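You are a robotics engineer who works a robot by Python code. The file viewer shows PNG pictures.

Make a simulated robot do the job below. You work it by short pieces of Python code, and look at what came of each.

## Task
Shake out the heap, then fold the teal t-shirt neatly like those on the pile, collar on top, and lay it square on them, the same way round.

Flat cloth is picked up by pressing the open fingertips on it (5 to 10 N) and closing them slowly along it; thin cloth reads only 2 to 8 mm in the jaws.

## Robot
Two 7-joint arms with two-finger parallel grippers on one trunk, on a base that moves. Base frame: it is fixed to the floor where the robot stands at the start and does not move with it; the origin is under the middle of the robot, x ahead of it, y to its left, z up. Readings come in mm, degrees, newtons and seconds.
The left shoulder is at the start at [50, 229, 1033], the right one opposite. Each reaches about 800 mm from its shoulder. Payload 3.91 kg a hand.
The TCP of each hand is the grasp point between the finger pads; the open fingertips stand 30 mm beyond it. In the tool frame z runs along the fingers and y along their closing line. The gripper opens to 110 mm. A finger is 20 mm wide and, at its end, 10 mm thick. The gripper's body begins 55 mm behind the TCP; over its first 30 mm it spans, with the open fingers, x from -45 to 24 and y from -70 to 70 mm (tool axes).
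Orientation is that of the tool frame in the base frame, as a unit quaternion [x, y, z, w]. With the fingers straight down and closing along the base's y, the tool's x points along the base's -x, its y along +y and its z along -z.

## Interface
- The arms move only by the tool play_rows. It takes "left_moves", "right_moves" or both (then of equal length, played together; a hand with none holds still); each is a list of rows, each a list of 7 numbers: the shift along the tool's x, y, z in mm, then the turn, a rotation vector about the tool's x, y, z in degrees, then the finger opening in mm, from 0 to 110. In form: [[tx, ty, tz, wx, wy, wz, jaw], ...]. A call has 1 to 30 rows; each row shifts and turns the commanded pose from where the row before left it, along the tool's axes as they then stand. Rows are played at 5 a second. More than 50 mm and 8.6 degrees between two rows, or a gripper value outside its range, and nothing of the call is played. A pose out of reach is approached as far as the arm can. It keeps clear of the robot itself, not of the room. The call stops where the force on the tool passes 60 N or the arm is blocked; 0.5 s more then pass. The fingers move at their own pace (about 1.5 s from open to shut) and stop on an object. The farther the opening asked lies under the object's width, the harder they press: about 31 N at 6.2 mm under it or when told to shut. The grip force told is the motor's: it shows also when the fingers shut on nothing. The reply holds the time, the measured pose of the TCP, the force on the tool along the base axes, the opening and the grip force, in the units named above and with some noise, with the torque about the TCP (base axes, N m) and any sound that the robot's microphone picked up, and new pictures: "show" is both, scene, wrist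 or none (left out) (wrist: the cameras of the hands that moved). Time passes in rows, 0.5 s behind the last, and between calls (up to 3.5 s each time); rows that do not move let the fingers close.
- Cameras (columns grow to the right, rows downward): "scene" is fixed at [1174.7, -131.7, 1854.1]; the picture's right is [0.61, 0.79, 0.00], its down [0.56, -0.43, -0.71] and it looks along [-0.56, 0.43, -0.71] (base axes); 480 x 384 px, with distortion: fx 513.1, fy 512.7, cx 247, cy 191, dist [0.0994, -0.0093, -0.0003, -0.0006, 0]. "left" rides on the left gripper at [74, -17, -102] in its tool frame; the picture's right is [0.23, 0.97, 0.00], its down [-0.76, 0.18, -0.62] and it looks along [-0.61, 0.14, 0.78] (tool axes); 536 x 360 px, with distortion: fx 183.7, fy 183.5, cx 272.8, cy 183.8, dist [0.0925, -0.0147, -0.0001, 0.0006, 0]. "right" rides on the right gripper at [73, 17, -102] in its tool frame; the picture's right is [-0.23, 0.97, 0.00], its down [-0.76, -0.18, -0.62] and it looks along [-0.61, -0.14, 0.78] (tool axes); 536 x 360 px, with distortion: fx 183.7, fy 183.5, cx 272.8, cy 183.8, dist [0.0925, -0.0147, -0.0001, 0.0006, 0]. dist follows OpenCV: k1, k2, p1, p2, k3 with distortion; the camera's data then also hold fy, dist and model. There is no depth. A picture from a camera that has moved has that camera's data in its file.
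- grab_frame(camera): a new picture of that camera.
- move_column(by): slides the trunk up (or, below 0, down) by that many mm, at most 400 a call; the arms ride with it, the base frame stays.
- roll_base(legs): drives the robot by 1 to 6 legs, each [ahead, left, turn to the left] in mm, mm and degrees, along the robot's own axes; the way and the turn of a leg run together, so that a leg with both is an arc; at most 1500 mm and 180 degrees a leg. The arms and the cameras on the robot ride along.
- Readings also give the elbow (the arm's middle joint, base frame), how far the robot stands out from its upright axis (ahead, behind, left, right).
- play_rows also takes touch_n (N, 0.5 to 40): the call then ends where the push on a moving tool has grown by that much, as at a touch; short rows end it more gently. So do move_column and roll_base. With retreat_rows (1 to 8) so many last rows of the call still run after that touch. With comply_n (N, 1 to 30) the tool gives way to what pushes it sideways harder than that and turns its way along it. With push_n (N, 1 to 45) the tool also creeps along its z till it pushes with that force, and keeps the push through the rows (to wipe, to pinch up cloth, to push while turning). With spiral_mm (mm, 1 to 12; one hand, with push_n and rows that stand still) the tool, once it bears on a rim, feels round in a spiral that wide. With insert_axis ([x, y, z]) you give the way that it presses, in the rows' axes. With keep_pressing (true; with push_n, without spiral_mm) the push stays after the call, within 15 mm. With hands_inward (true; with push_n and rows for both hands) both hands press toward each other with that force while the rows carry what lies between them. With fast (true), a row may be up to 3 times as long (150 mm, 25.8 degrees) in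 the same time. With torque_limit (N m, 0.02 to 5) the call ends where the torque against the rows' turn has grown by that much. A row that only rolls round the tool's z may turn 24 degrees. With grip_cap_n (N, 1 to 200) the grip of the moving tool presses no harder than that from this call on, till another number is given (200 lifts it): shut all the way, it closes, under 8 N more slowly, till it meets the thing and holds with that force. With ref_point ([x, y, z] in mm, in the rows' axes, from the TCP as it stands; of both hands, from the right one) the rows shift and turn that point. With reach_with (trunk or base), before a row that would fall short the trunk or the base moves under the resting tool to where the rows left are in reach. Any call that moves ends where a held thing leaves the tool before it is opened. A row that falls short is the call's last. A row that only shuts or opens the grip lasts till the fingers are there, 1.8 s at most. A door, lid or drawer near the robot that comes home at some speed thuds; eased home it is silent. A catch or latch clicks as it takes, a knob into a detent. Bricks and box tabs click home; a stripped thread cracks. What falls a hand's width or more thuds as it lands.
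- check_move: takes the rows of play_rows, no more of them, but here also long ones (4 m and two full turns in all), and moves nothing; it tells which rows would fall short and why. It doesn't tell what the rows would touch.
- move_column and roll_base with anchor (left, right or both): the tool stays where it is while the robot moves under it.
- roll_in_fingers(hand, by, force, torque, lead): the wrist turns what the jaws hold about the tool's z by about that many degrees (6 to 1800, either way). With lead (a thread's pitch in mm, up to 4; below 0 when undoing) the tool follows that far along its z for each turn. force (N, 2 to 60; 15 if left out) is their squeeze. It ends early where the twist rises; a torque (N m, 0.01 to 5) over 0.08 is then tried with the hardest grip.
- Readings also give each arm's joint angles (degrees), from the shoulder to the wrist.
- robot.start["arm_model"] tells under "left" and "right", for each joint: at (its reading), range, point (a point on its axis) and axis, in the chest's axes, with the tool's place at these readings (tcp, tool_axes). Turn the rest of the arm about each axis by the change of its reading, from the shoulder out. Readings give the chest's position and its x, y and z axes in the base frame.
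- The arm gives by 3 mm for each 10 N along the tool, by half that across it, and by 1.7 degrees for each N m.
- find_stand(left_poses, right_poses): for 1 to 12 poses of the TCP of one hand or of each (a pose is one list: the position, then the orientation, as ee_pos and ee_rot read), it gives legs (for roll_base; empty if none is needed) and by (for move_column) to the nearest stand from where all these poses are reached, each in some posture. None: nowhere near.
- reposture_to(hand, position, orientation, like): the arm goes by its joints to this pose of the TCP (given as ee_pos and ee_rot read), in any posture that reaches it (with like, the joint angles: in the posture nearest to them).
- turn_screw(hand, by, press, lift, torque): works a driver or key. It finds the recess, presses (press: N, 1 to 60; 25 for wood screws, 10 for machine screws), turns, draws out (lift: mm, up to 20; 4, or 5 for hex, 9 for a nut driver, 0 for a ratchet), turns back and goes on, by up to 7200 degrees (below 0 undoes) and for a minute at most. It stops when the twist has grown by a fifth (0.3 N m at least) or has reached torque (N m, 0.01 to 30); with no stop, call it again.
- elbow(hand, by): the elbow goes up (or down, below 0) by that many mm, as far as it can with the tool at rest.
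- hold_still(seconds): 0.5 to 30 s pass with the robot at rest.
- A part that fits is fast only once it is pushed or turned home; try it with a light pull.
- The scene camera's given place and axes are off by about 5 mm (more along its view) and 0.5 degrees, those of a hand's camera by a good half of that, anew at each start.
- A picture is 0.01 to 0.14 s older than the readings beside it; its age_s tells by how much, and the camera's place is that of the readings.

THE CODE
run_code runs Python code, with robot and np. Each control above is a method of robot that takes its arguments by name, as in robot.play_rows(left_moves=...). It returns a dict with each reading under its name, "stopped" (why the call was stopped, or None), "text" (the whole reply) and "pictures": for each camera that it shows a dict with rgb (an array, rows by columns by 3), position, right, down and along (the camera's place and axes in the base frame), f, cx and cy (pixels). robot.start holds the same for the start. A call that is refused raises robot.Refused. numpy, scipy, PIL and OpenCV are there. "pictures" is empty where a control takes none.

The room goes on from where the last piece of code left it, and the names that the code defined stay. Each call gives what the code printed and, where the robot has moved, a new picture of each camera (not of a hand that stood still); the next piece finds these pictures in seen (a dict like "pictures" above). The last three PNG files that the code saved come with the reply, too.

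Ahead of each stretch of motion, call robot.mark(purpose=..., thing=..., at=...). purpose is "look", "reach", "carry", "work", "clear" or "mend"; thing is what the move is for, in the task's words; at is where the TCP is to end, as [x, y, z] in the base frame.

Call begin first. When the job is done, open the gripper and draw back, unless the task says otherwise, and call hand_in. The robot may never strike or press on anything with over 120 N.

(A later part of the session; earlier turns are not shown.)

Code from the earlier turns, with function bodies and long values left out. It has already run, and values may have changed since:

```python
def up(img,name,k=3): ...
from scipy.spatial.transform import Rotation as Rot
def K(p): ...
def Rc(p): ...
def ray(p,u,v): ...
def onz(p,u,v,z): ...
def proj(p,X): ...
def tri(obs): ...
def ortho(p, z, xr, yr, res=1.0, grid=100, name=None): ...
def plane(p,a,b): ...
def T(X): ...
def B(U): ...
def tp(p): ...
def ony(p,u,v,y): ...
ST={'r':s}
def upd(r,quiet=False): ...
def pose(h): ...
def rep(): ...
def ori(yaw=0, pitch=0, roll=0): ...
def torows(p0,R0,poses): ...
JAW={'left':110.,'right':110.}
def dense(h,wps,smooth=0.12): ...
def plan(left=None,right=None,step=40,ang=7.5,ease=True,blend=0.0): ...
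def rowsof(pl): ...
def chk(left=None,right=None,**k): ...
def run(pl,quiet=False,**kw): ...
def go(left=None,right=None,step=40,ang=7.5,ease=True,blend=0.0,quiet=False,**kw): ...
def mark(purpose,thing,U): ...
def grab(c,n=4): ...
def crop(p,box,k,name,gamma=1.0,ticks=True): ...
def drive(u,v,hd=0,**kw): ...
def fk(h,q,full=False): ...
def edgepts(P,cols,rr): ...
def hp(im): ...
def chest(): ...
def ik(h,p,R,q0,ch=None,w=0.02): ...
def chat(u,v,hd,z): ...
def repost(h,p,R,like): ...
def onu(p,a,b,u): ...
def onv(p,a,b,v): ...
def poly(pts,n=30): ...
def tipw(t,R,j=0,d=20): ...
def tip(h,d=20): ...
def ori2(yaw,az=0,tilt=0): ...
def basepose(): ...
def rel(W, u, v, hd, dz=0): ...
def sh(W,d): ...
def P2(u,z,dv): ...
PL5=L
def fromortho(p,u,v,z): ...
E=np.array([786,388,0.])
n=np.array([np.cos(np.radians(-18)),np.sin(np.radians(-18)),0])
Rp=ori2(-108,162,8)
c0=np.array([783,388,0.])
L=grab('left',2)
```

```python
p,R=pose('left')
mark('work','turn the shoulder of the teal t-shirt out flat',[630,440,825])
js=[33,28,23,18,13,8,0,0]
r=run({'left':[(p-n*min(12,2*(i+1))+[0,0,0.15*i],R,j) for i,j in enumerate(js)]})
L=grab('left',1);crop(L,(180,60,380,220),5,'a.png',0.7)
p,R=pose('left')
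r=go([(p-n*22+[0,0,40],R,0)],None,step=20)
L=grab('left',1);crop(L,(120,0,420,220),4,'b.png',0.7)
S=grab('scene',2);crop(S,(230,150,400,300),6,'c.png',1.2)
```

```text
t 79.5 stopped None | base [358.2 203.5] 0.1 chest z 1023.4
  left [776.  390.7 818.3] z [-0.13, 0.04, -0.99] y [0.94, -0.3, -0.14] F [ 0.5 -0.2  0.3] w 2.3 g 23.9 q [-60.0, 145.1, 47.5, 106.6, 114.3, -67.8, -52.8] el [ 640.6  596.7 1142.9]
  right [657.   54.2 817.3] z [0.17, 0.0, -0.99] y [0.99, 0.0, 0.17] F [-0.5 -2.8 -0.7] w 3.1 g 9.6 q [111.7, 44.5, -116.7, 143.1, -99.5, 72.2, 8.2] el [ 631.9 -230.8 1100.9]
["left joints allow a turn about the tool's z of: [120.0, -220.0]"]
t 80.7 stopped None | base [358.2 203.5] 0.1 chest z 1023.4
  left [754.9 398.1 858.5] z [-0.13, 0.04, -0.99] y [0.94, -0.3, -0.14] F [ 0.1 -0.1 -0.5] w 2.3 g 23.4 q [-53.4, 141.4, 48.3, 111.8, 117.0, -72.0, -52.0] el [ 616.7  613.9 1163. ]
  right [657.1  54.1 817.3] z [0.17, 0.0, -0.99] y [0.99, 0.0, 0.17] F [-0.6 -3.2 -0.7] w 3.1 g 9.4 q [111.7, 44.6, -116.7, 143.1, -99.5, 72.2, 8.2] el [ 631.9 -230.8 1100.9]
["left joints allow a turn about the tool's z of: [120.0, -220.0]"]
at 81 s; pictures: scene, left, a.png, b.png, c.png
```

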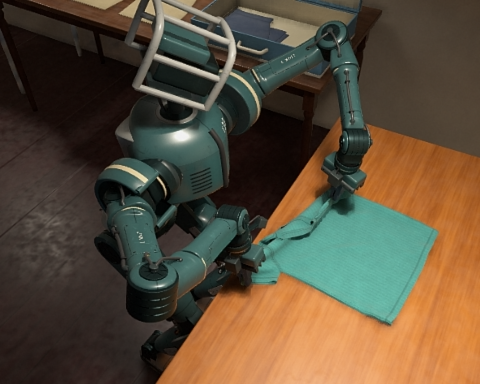

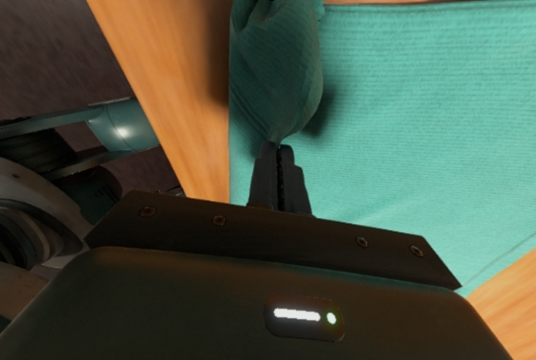

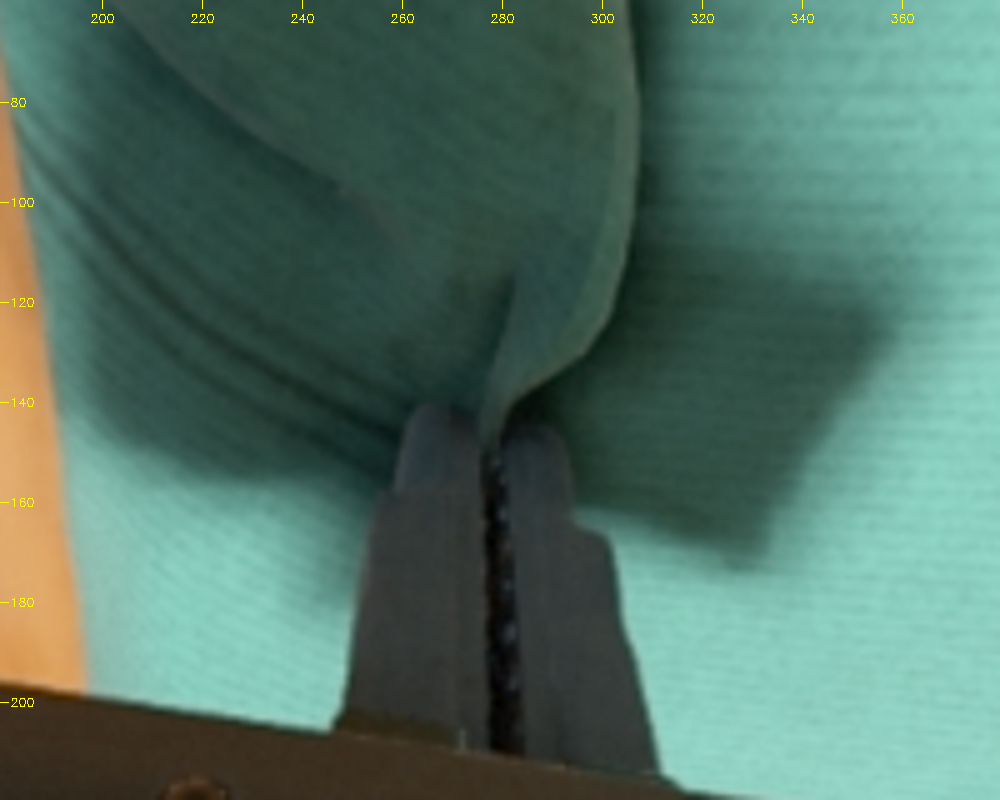

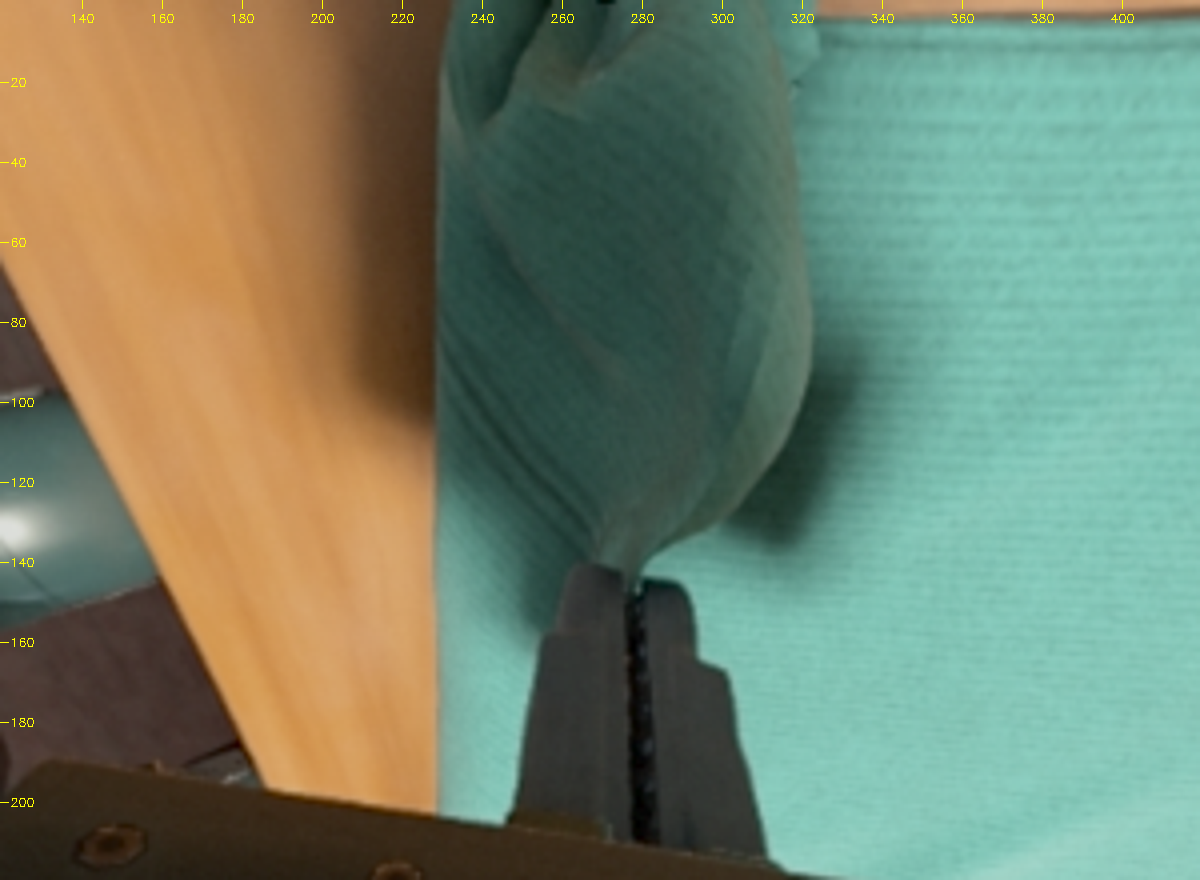

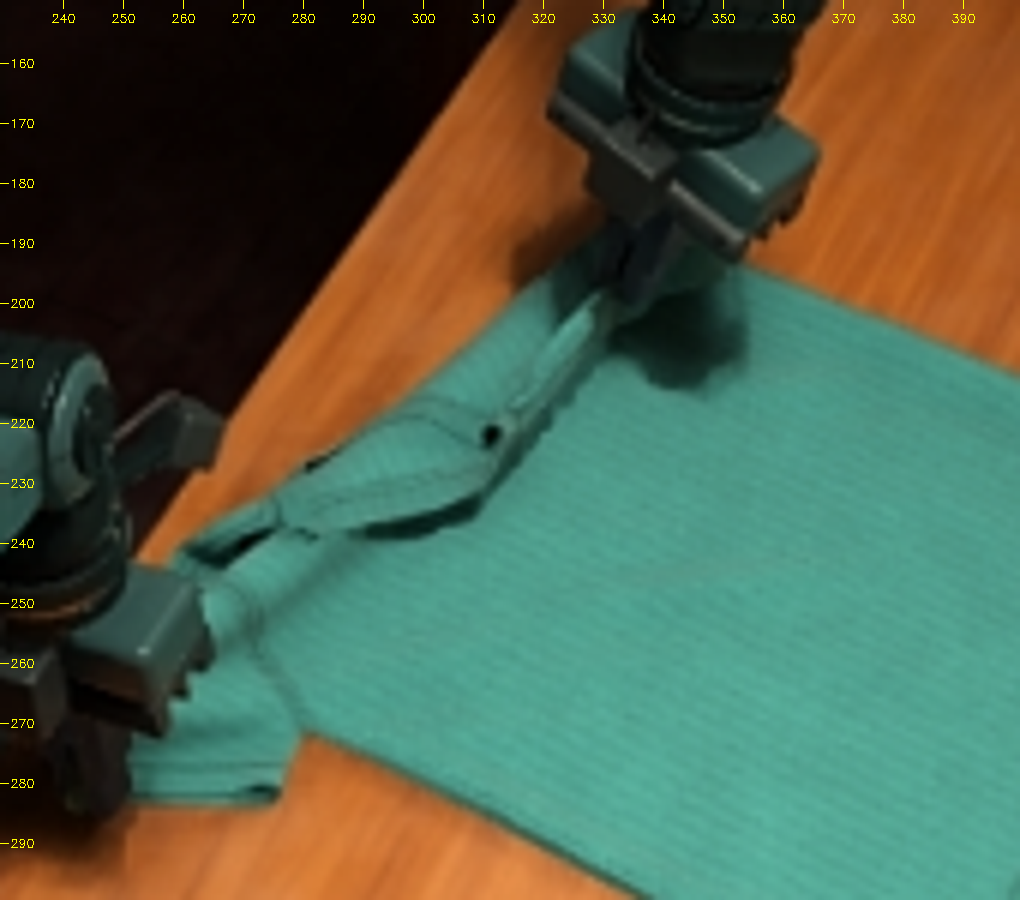

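```python
Lw=[tipw([710,412,848],ori2(-105,162,8),0,30),tipw([660,430,828],ori2(-102,162,8),0,30),tipw([630,441,797],ori2(-100,162,8),0,30)]
c=chk(Lw,None,step=22,blend=0.8)
if 'every row' in c['text']:
    r=go(Lw,None,step=22,blend=0.8)
    S=grab('scene',3);L=grab('left',2);Rr=grab('right',2)
    ortho(S,783,(540,1100),(0,620),0.5,50,'a.png');crop(L,(100,0,440,220),4,'b.png',0.8);crop(Rr,(100,0,440,220),4,'c.png',1.0)
```

```text
every row is in reach
t 82.7 stopped None | base [358.2 203.5] 0.1 chest z 1023.9
  left [633.3 439.3 827.2] z [-0.13, 0.04, -0.99] y [0.97, -0.18, -0.14] F [ 0.4 -0.2  0.1] w 2.3 g 23.0 q [-44.8, 124.8, 37.3, 139.0, 103.9, -68.9, -32.8] el [ 549.   678.7 1146.1]
  right [657.   54.2 817.3] z [0.17, 0.0, -0.99] y [0.99, 0.0, 0.17] F [-0.7 -3.1 -0.8] w 3.1 g 9.6 q [111.6, 44.5, -116.8, 143.1, -99.7, 72.2, 8.3] el [ 631.5 -230.6 1101.9]
["left joints allow a turn about the tool's z of: [140.0, -210.0]"]
at 83 s; pictures: scene, left, a.png, b.png, c.png
```

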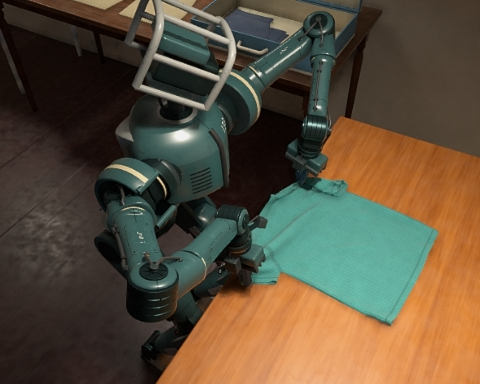

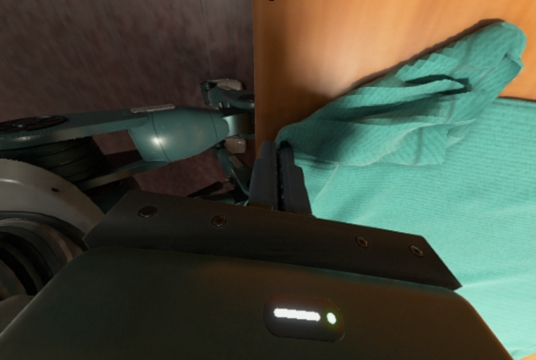

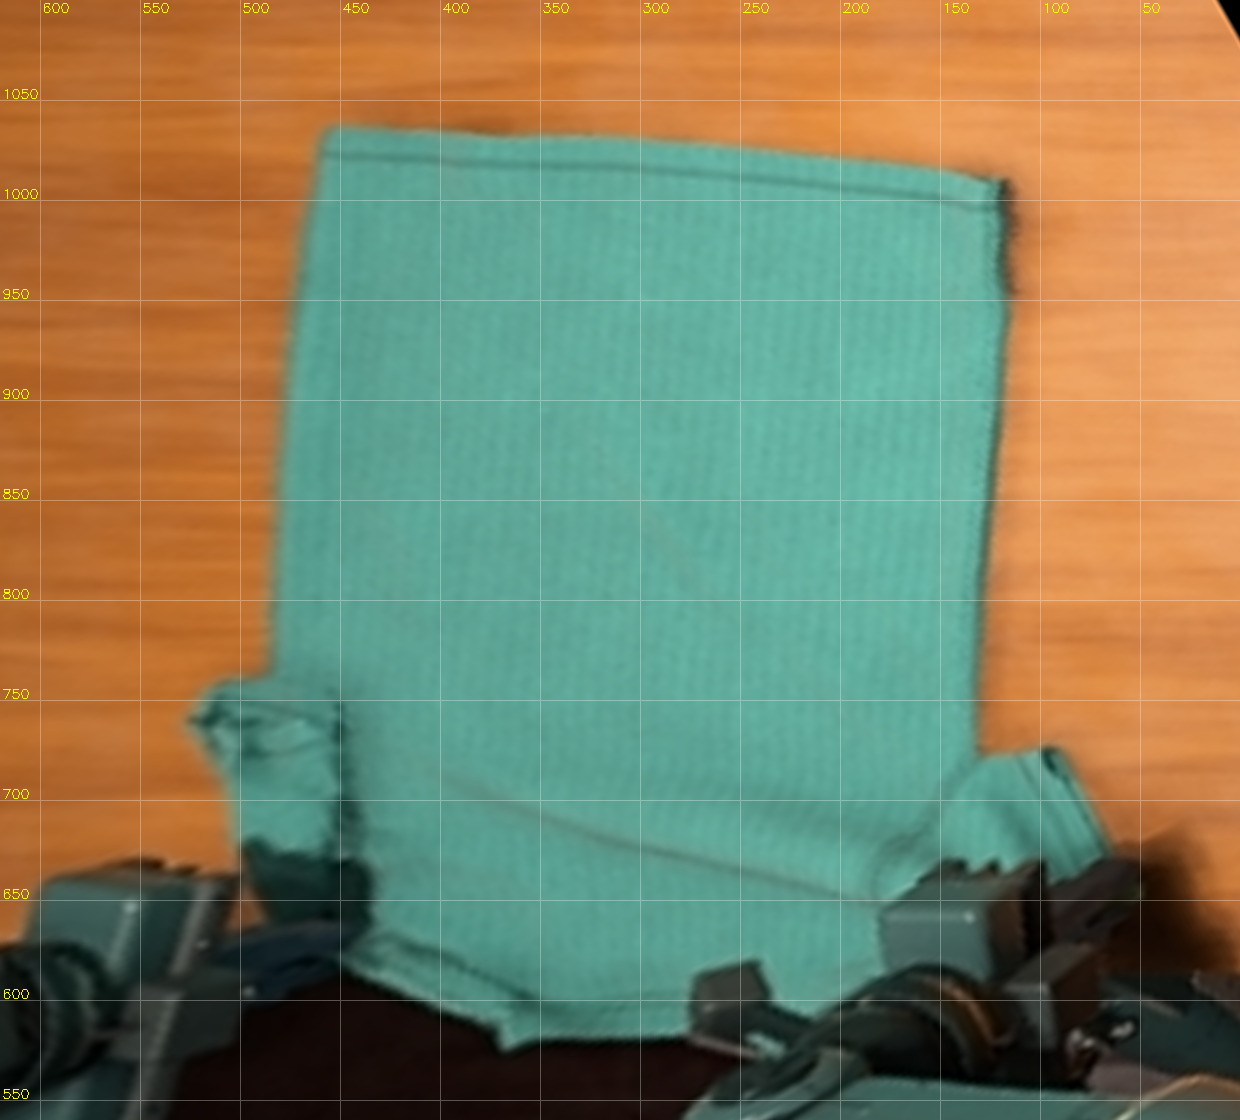

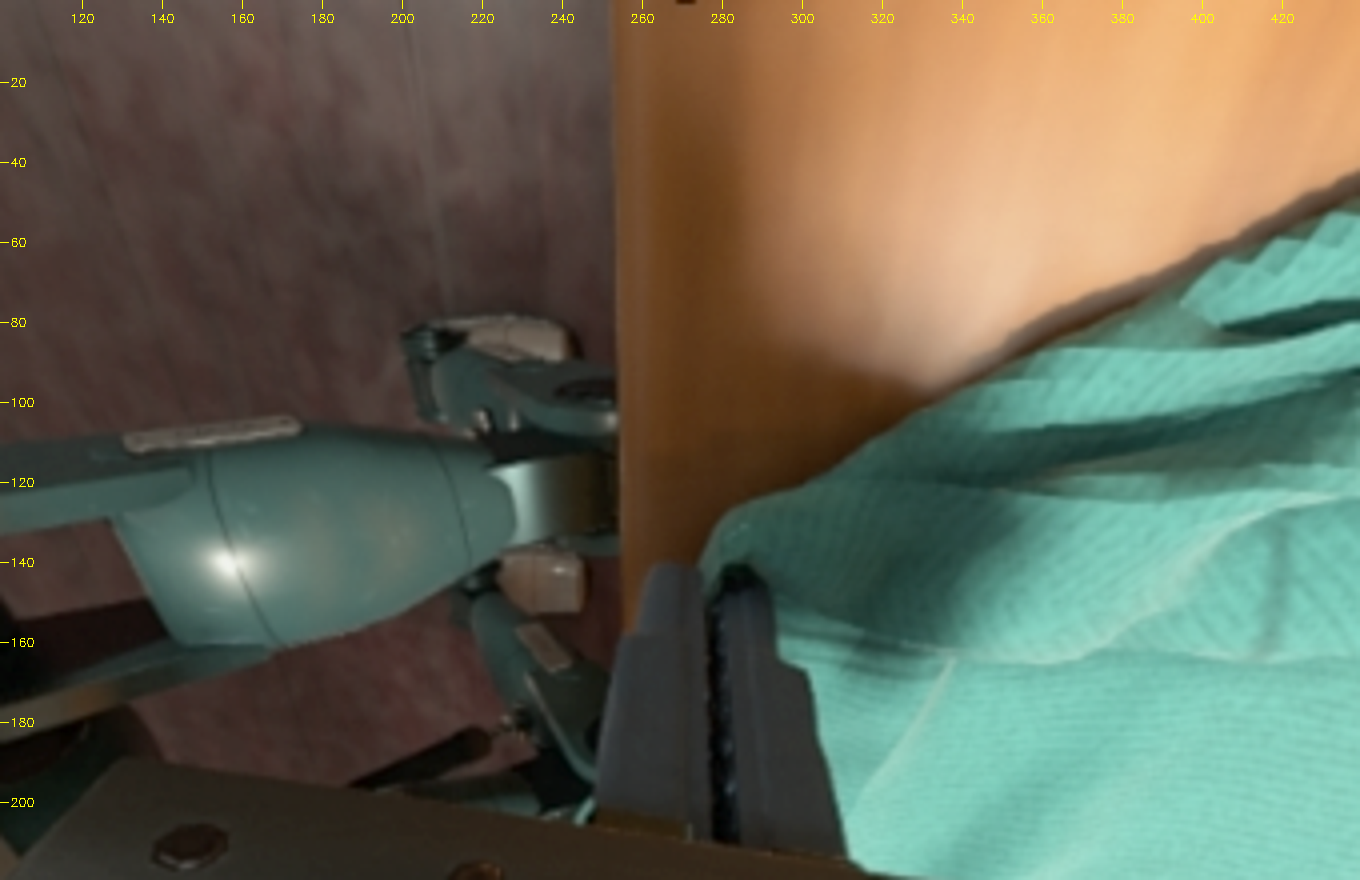

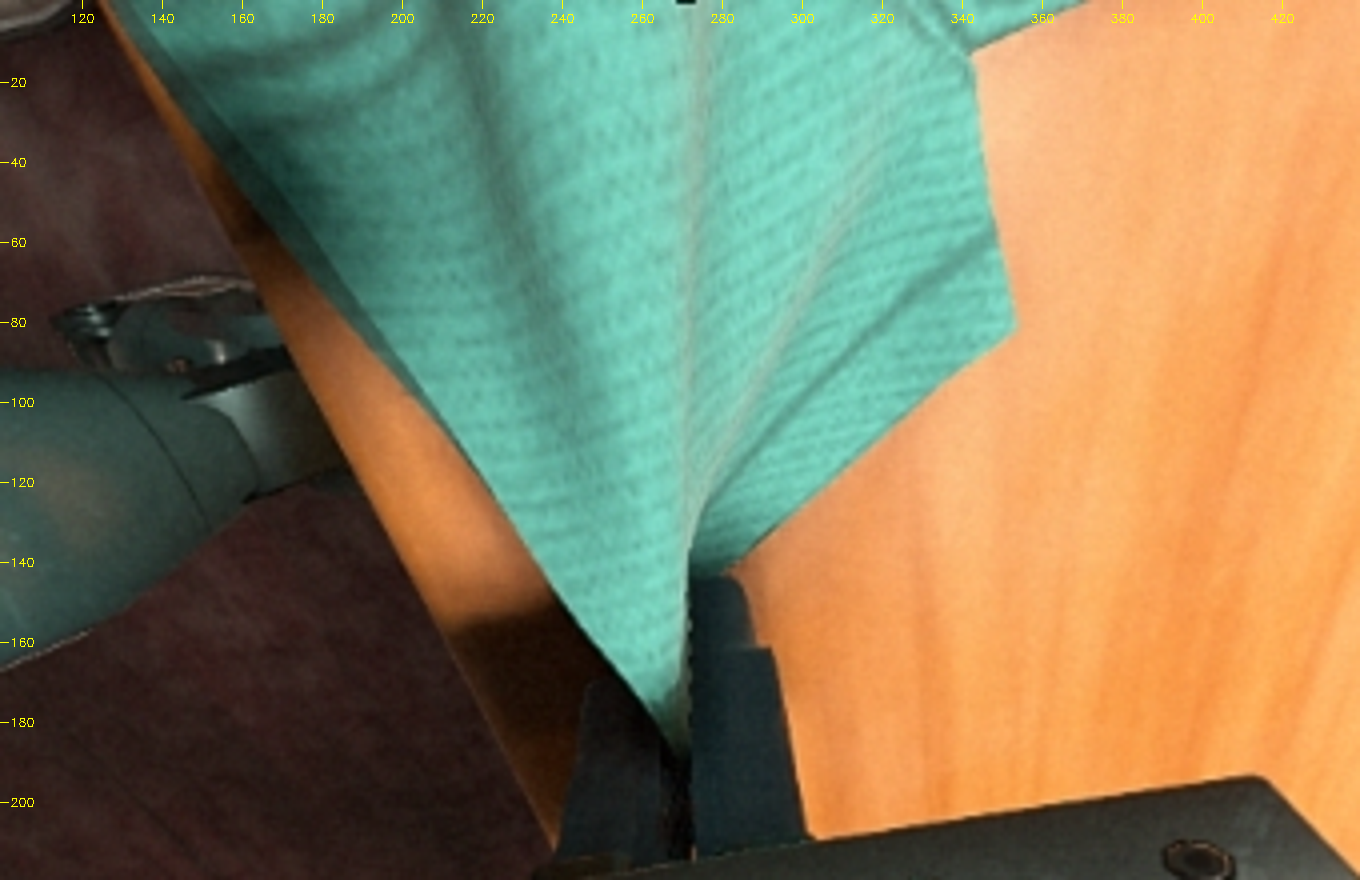

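```python
mark('clear','teal t-shirt',[710,510,950])
r=upd(robot.play_rows(left_moves=[[0,0,0,0,0,0,22]],right_moves=[[0,0,0,0,0,0,22]]),True);JAW['left']=JAW['right']=22
pl_,Rl=pose('left');pr,Rr_=pose('right')
Lw=[(pl_+[-4,4,50],Rl,30),([710,510,950],ori(-90),50)]
Rw=[(pr+[0,-12,55],Rr_,30),([680,40,930],ori(-160),50)]
c=chk(Lw,Rw,blend=0.8)
r=go(Lw,Rw,blend=0.8)
S=grab('scene',3);L=grab('left',3);Rr=grab('right',3)
ortho(S,783,(540,1100),(0,620),0.5,50,'a.png');crop(L,(190,20,400,200),6,'b.png',0.8);ortho(Rr,783,(560,800),(0,300),0.25,50,'c.png');
```

```text
every row is in reach
t 91.4 stopped None | base [358.2 203.5] 0.1 chest z 1023.4
  left [710.8 510.  949.4] z [-0.0, -0.0, -1.0] y [1.0, -0.0, -0.0] F [ 0.1 -0.   0. ] w 50.3 g 0.1 q [-26.4, 115.0, 39.8, 121.1, 114.7, -87.5, -46.0] el [ 483.5  706.6 1143.9]
  right [680.2  39.7 930.4] z [0.0, -0.0, -1.0] y [0.34, -0.94, 0.0] F [-0.8 -4.3 -1.6] w 49.9 g 0.1 q [127.9, 48.2, -109.9, 129.9, -65.2, 82.1, 56.2] el [ 589.3 -244.6 1154. ]
["left joints allow a turn about the tool's z of: [130.0, -240.0]", "right joints allow a turn about the tool's z of: [130.0, -230.0]"]
at 91 s; pictures: scene, right, left, a.png, b.png, c.png
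```

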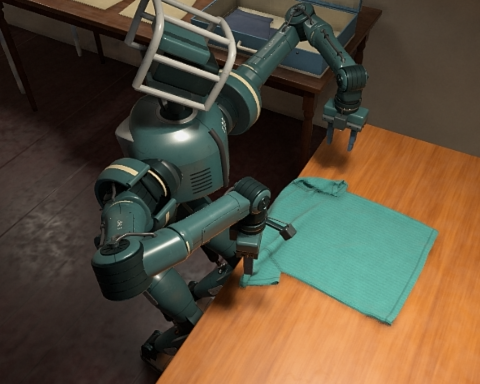

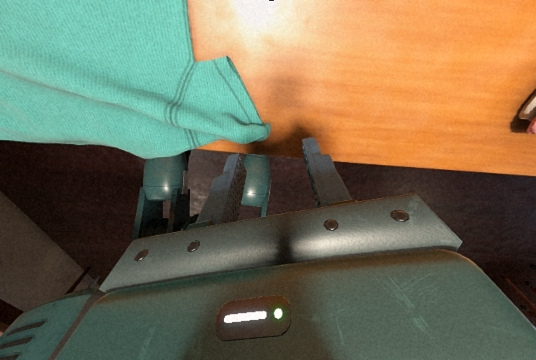

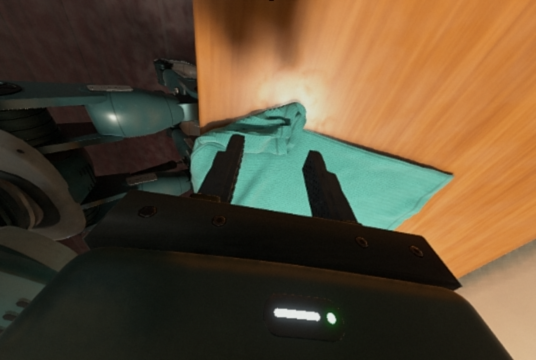

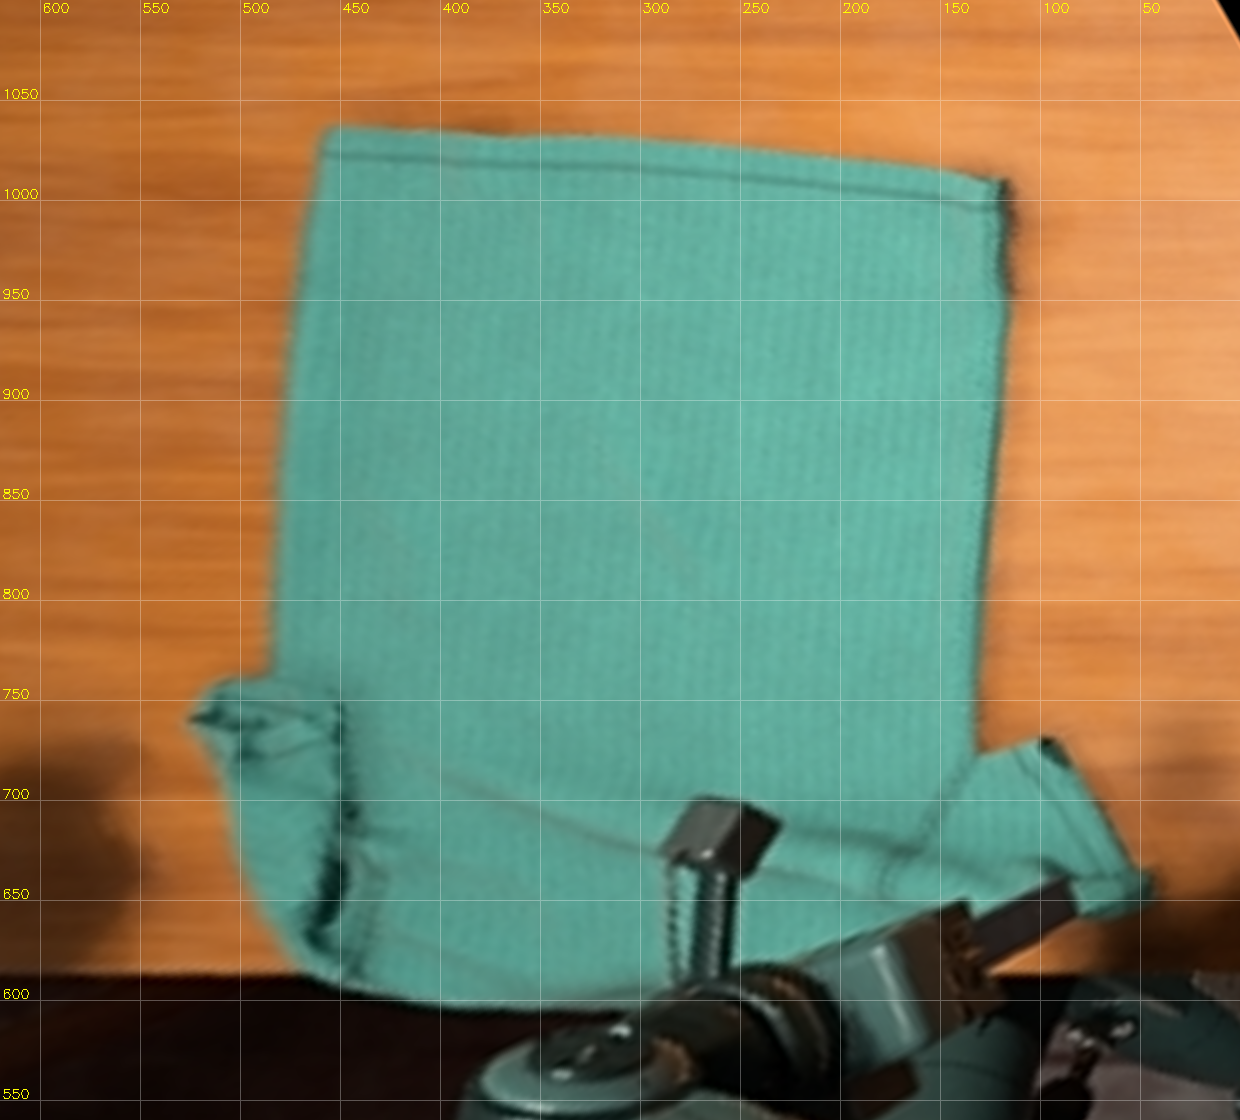

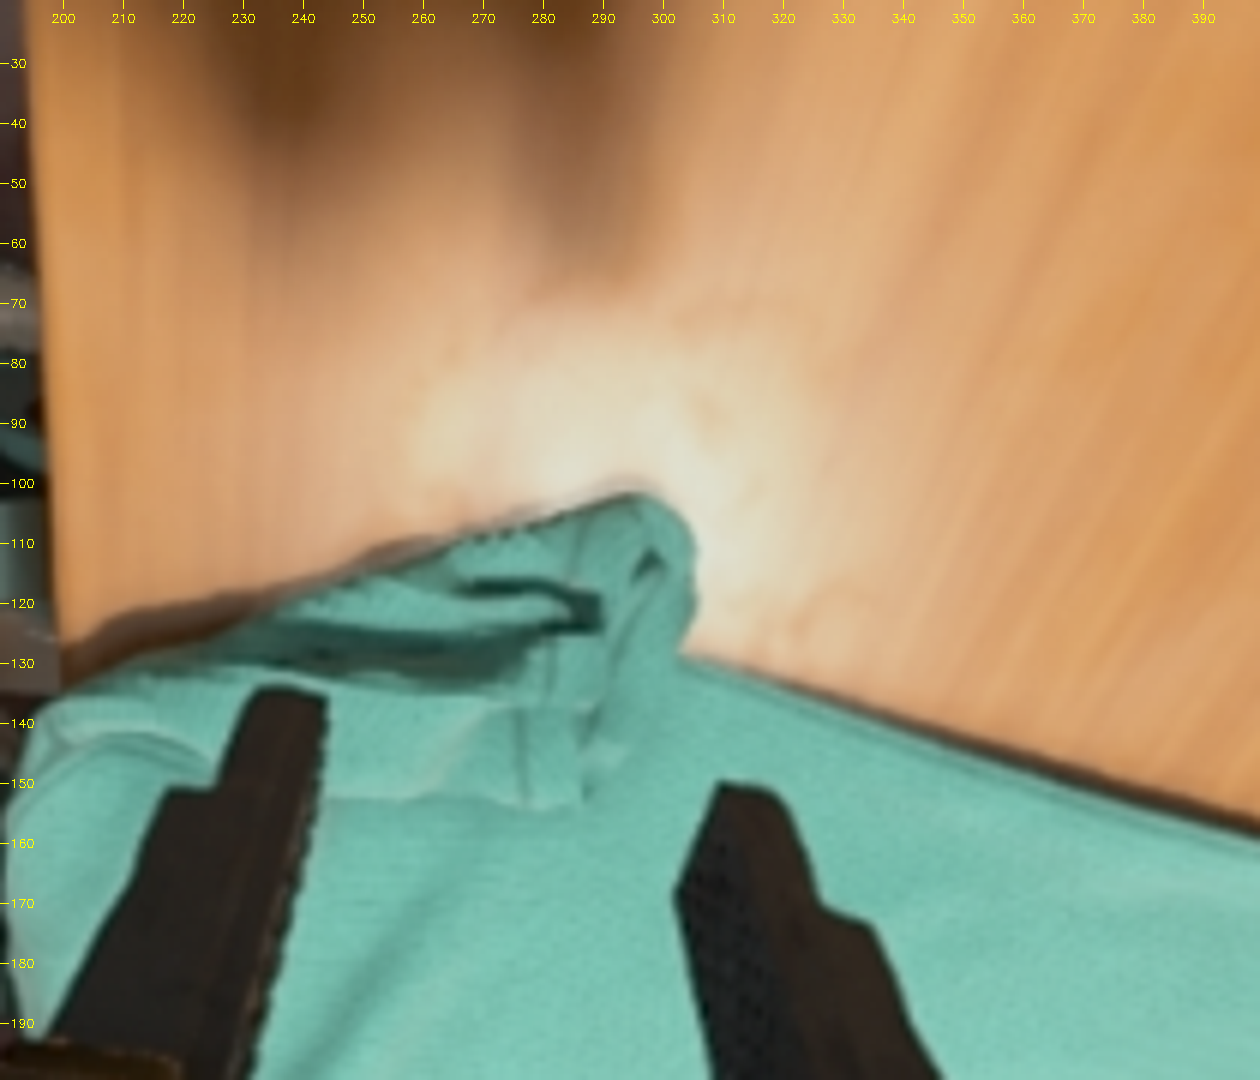

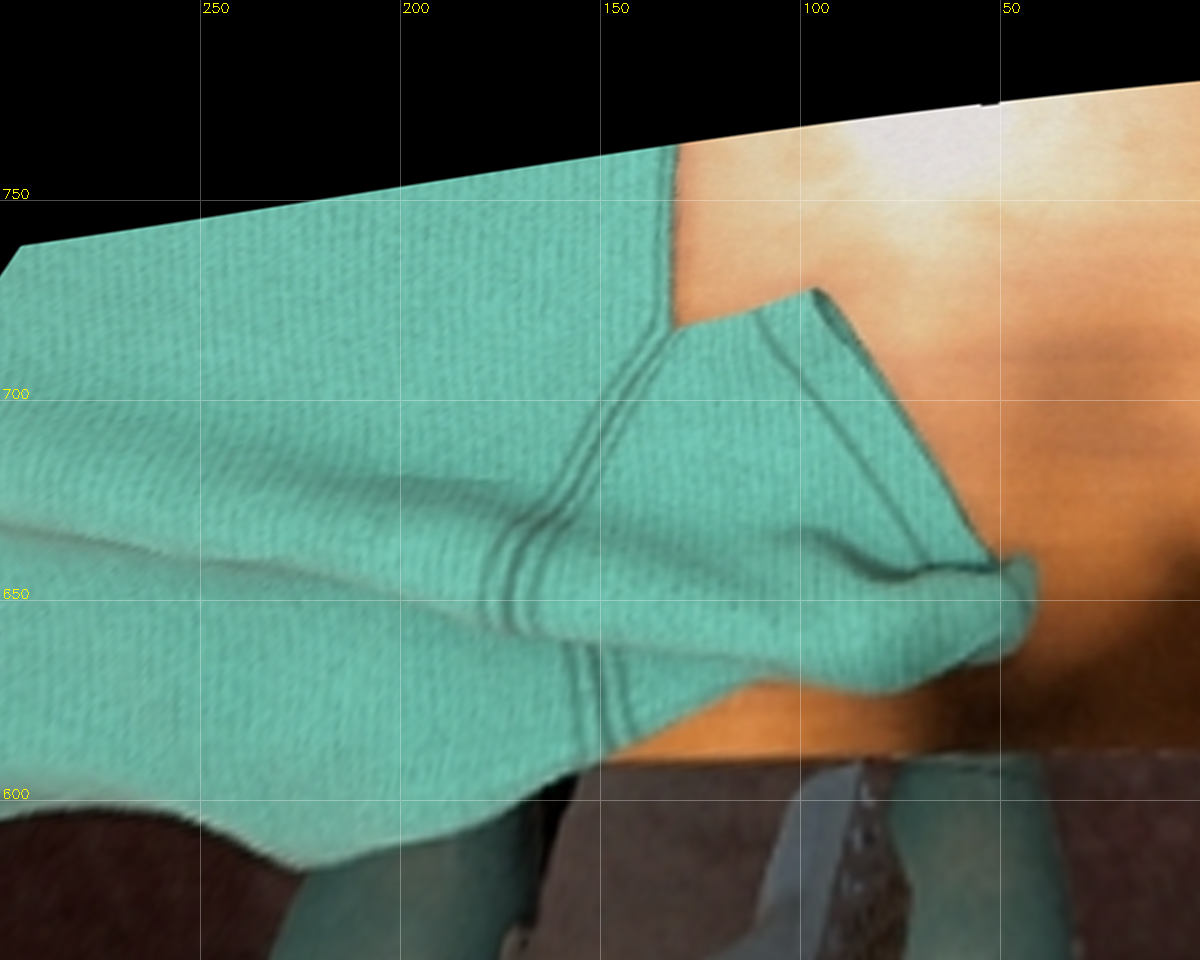

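```python
PS6=S;PL6=L;PR6=Rr
ch=chat(400,140,0,1023)
def orp(yaw,pitch,side):
    # yaw about the fingers, then lean forward (about v) by pitch, then lean to the left (about u) by side
    return Rot.from_euler('x',side,degrees=True).as_matrix()@Rot.from_euler('y',-pitch,degrees=True).as_matrix()@ori(yaw)
print(orp(0,25,8)[:,2].round(2))
for t in ([985,125,900],[985,125,778],[1045,125,790],[1045,210,870],[1045,290,795]):
    for q0 in ([110,30,-110,60,100,-70,0],[110,30,110,60,100,-70,0],[110,30,110,60,-100,-70,0],[110,30,-110,60,-100,-70,0]):
        q,e,el=ik('left',*tipw(t,orp(0,25,5),0,30)[:2],q0,ch)
        if e<1: print(t,q,e,el)
    print()
```

```text
[ 0.4  0.1 -0.9]
[985, 125, 900] [ 114.     2.  -111.8   71.3   94.5  -73.2   66.8] 0.0 [ 736.6  361.2 1142.5]
[985, 125, 900] [ 121.8   -2.2 -124.6   71.3  -72.3   64.2 -115.1] 0.0 [ 718.6  340.6 1176.5]

[985, 125, 778] [ 100.1    1.7 -114.2   72.5   80.7  -66.9   74.4] 0.0 [ 757.1  359.8 1069.2]
[985, 125, 778] [ 112.5   -6.9 -134.9   72.5  -78.2   51.3 -105.9] 0.0 [ 738.2  317.8 1127. ]

[1045, 125, 790] [  98.2   -5.  -115.9   51.4   88.8  -64.7   58.9] 0.0 [ 755.4  324.2 1058.2]
[1045, 125, 790] [ 103.2   -8.  -127.7   51.4  -78.6   58.6 -121.6] 0.1 [ 749.5  310.  1080.7]

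[1045, 210, 870] [ 108.4   10.3 -113.8   65.7   91.6  -68.3   54.9] 0.0 [ 745.1  406.2 1112.7]
[1045, 210, 870] [ 115.4    6.1 -127.7   65.8  -75.1   60.  -126.4] 0.0 [ 735.1  386.4 1145.2]

[1045, 290, 795] [ 101.6   22.2 -115.5   73.7   82.5  -61.2   55.1] 0.0 [ 739.5  469.5 1074. ]
[1045, 290, 795] [ 112.8   14.4 -137.2   73.8  -79.3   47.6 -125.4] 0.0 [ 735.5  432.8 1127.5]
at 91 s; pictures: none, as the robot has not moved
```

```python
Rh=orp(0,25,5)
w=tipw([980,125,880],Rh,50,30)
mark('reach','teal t-shirt hem corner',w[0])
r=drive(398,140)
q,e,el=ik('left',w[0],w[1],[110,10,-112,70,95,-72,66]);print(q,e,el)
try:
    r=repost('left',w[0],w[1],q)
except robot.Refused as ex: print('refused',ex)
S=grab('scene',3);L=grab('left',3)
ortho(L,783,(850,1150),(0,330),0.35,50,'a.png');crop(L,(130,0,410,220),4,'b.png',0.8)
```

```text
t 92.8 stopped None | base [398.4 136.9] 0.2 chest z 1023.5
  left [751.2 446.2 949.2] z [-0.0, -0.0, -1.0] y [1.0, -0.0, -0.0] F [ 0.2 -0.2 -0.1] w 50.3 g 0.1 q [-26.5, 115.1, 39.8, 121.2, 114.7, -87.5, -45.9] el [ 524.2  642.7 1145. ]
  right [719.7 -23.7 930.1] z [0.0, -0.0, -1.0] y [0.34, -0.94, 0.0] F [-0.7 -4.4 -1.6] w 49.9 g 0.0 q [127.8, 48.2, -109.9, 130.0, -65.2, 82.1, 56.1] el [ 628.9 -308.2 1154.2]
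[ 112.     2.6 -112.    73.4   91.9  -72.1   69. ] 0.0 [ 738.8  363.5 1132.8]
t 97.7 stopped None | base [398.6 136.6] 0.2 chest z 1022.8
  left [967.6 122.2 906.8] z [0.42, 0.08, -0.9] y [0.0, 1.0, 0.09] F [ 0.2 -0.6  0.4] w 50.3 g 0.1 q [109.6, 3.3, -108.3, 73.2, 88.6, -74.8, 68.7] el [ 742.7  367.6 1121. ]
  right [719.9 -23.8 930.2] z [0.0, -0.0, -1.0] y [0.34, -0.94, 0.0] F [-0.6 -4.6 -1.5] w 49.9 g 0.1 q [128.0, 48.1, -109.8, 129.9, -65.1, 82.2, 56.1] el [ 628.9 -308.3 1153.1]
at 98 s; pictures: scene, right, left, a.png, b.png
```

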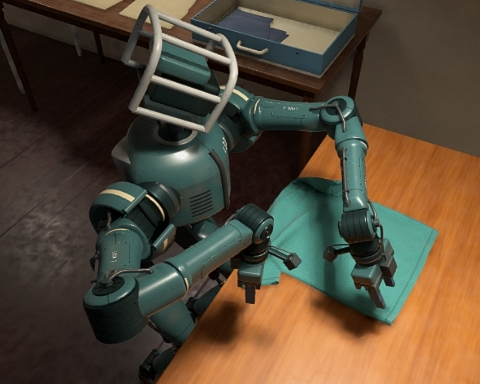

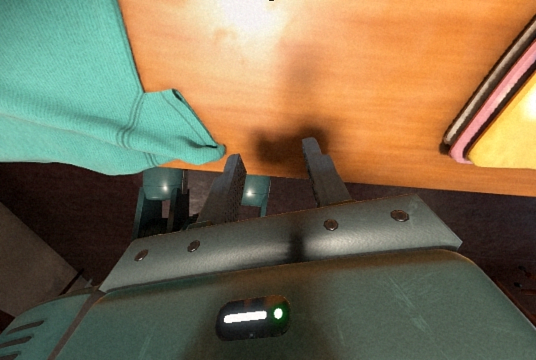

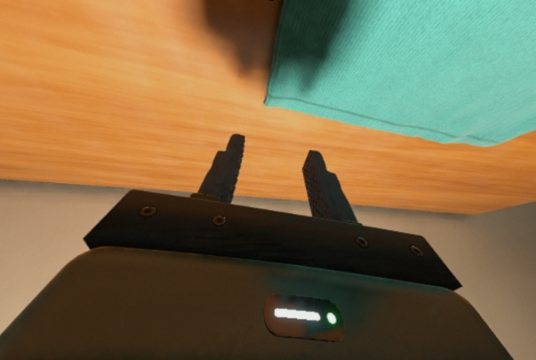

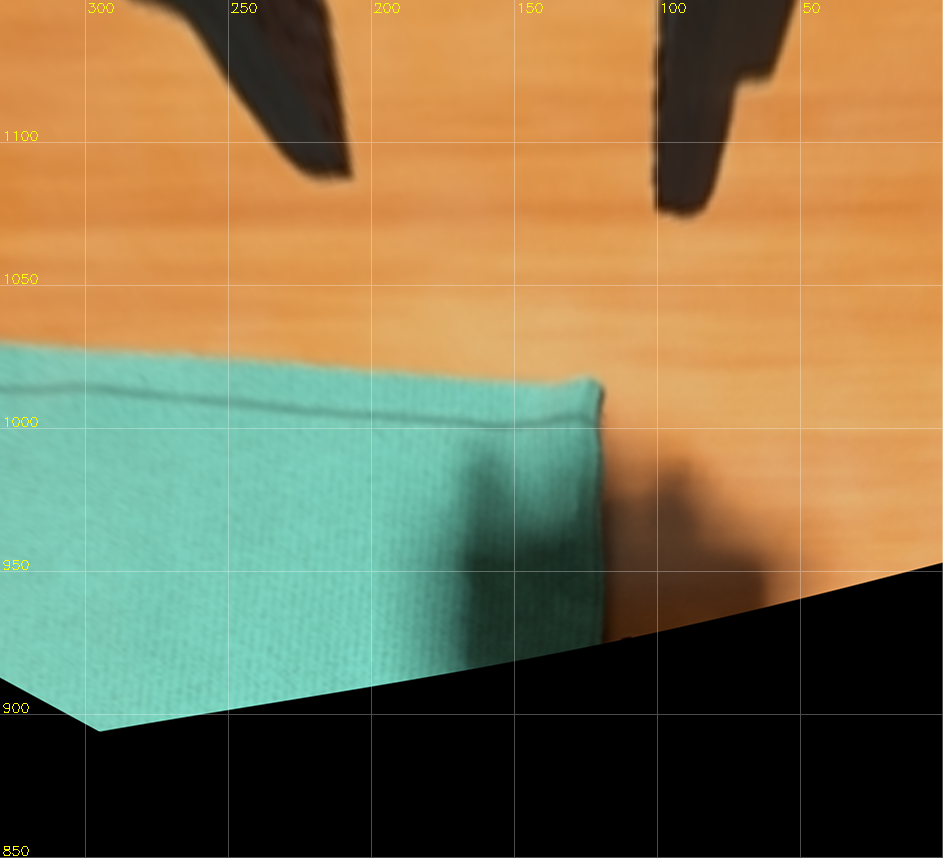

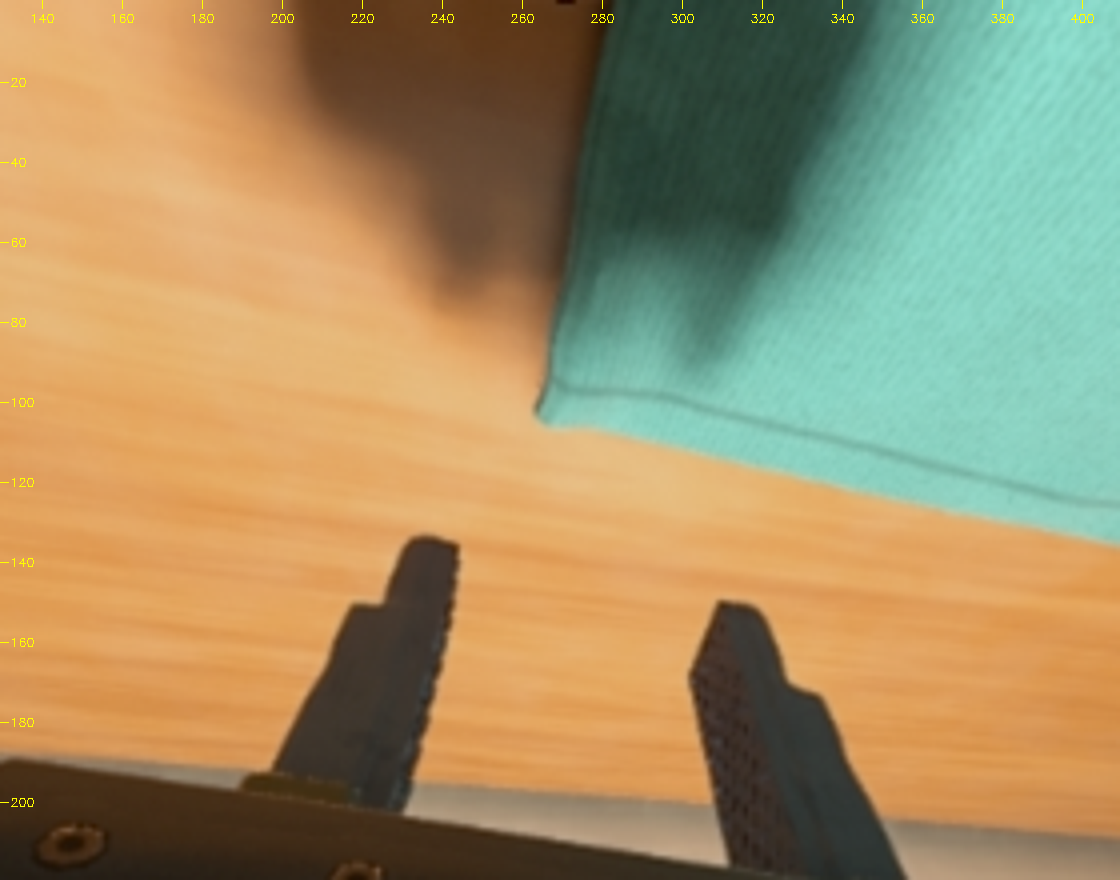

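```python
def down(h,c,R,j,zfast,zlow=765,tn=3.0,pre=None):
    W=([tipw(pre,R,j,30)] if pre is not None else [])+[tipw([c[0],c[1],zfast],R,j,30)]
    go(**{h:W},step=35,blend=0.6,quiet=True)
    r=go(**{h:[tipw([c[0],c[1],zlow],R,j,30)]},step=2.5,ease=False,touch_n=tn,quiet=True)
    print(h,'touch',tip(h,30),r['stopped'] and r['stopped'][:40],T(ST['r'][h+'_ft_force']))
    return r
def closing(h,shift,j0,nrow=6,dz=0.0):
    p,R=pose(h); shift=np.array(shift,float)
    out=[(p+(shift+[0,0,dz])*min(1,(i+1)/nrow),R,max(0,j0-(j0-4)*(i+1)/nrow)) for i in range(nrow)]
    return out+[(out[-1][0],R,0)]*2
Rh=orp(0,16,6)
mark('reach','teal t-shirt hem corner',[978,124,808])
r=down('left',[988,126],Rh,36,797)
L=grab('left',1);crop(L,(180,60,380,220),5,'a.png',0.7)
r=run({'left':closing('left',[0,12,0],36)})
L=grab('left',1);crop(L,(180,60,380,220),5,'b.png',0.7)
```

```text
left touch [988.  126.3 786.8] stopped in row 6 (left hand): the force  [-0.1  0.1  0.7]
t 103.0 stopped None | base [398.6 136.6] 0.2 chest z 1022.8
  left [979.3 135.4 816.1] z [0.28, 0.1, -0.96] y [-0.0, 0.99, 0.1] F [ 0.3 -0.3  0.5] w 2.3 g 31.4 q [98.8, 1.1, -110.5, 63.1, 89.9, -73.3, 62.0] el [ 755.6  355.5 1063. ]
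  right [719.8 -23.9 930.2] z [0.0, -0.0, -1.0] y [0.34, -0.94, 0.0] F [-0.4 -4.3 -1.6] w 49.9 g 0.1 q [127.9, 48.1, -109.8, 129.9, -65.1, 82.1, 56.1] el [ 628.9 -308.3 1153.1]
["left joints allow a turn about the tool's z of: [230.0, -110.0]"]
at 103 s; pictures: scene, left, a.png, b.png
```

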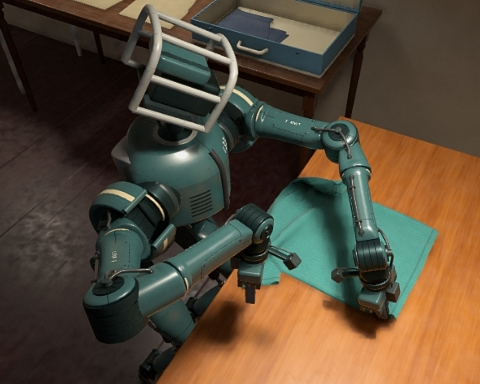

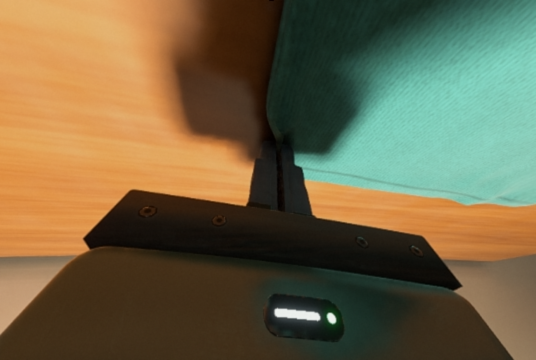

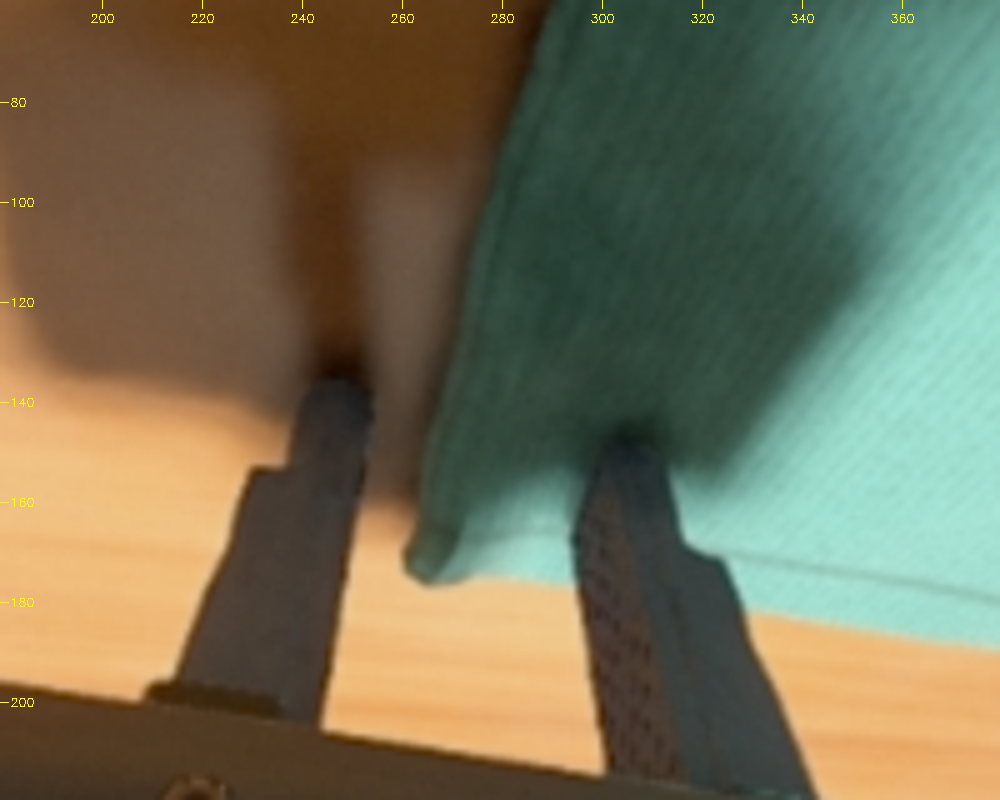

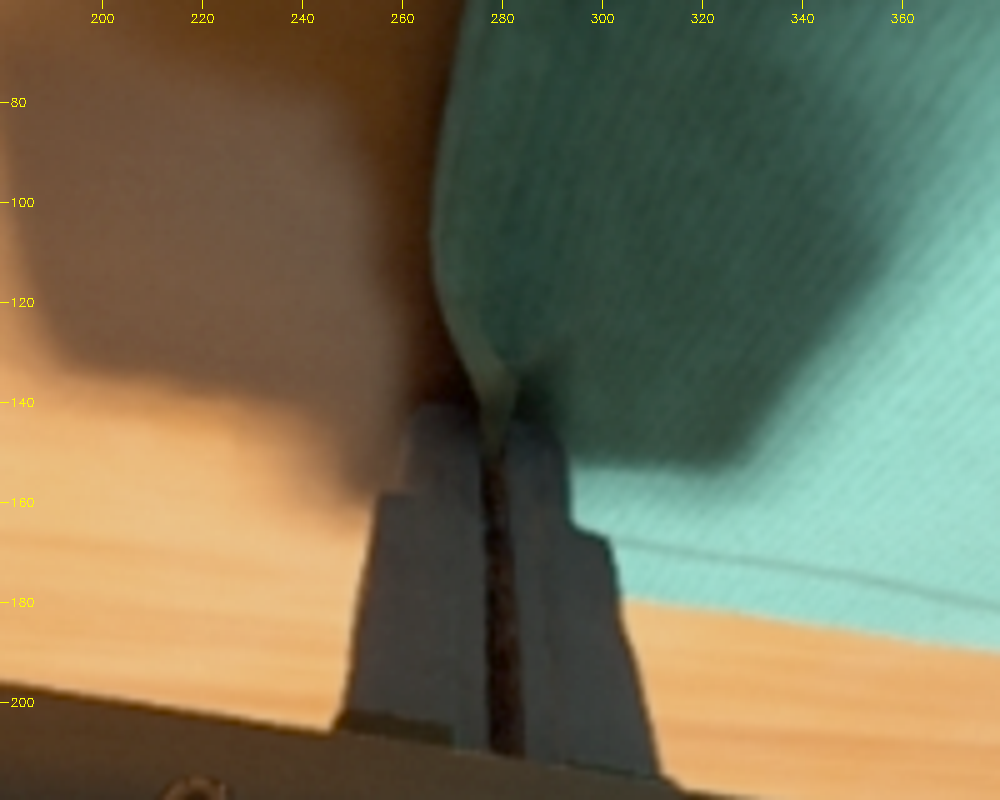

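```python
Lw=[tipw([1005,133,793],orp(0,19,4),0,30),tipw([1053,122,794],orp(0,27,2),0,30)]
c=chk(Lw,None,step=12)
mark('work','smooth the teal t-shirt',Lw[-1][0])
r=go(Lw,None,step=12)
S=grab('scene',3);Rr=grab('right',3)
ortho(S,783,(540,1130),(-30,620),0.5,50,'a.png');ortho(Rr,783,(560,820),(-20,320),0.28,50,'c.png');
```

```text
every row is in reach
t 104.7 stopped None | base [398.6 136.6] 0.2 chest z 1022.8
  left [1039.2  121.7  819.5] z [0.45, 0.03, -0.89] y [0.0, 1.0, 0.04] F [-0.4  0.4  0. ] w 2.3 g 30.6 q [95.7, -2.7, -110.0, 52.0, 82.7, -64.1, 59.4] el [ 756.1  334.2 1046.9]
  right [719.9 -23.8 930.2] z [0.0, -0.0, -1.0] y [0.34, -0.94, 0.0] F [-0.7 -4.3 -1.7] w 49.9 g 0.0 q [127.9, 48.1, -109.8, 129.9, -65.1, 82.1, 56.1] el [ 628.9 -308.3 1153.1]
["left joints allow a turn about the tool's z of: [230.0, -110.0]"]
at 105 s; pictures: scene, left, a.png, c.png
```

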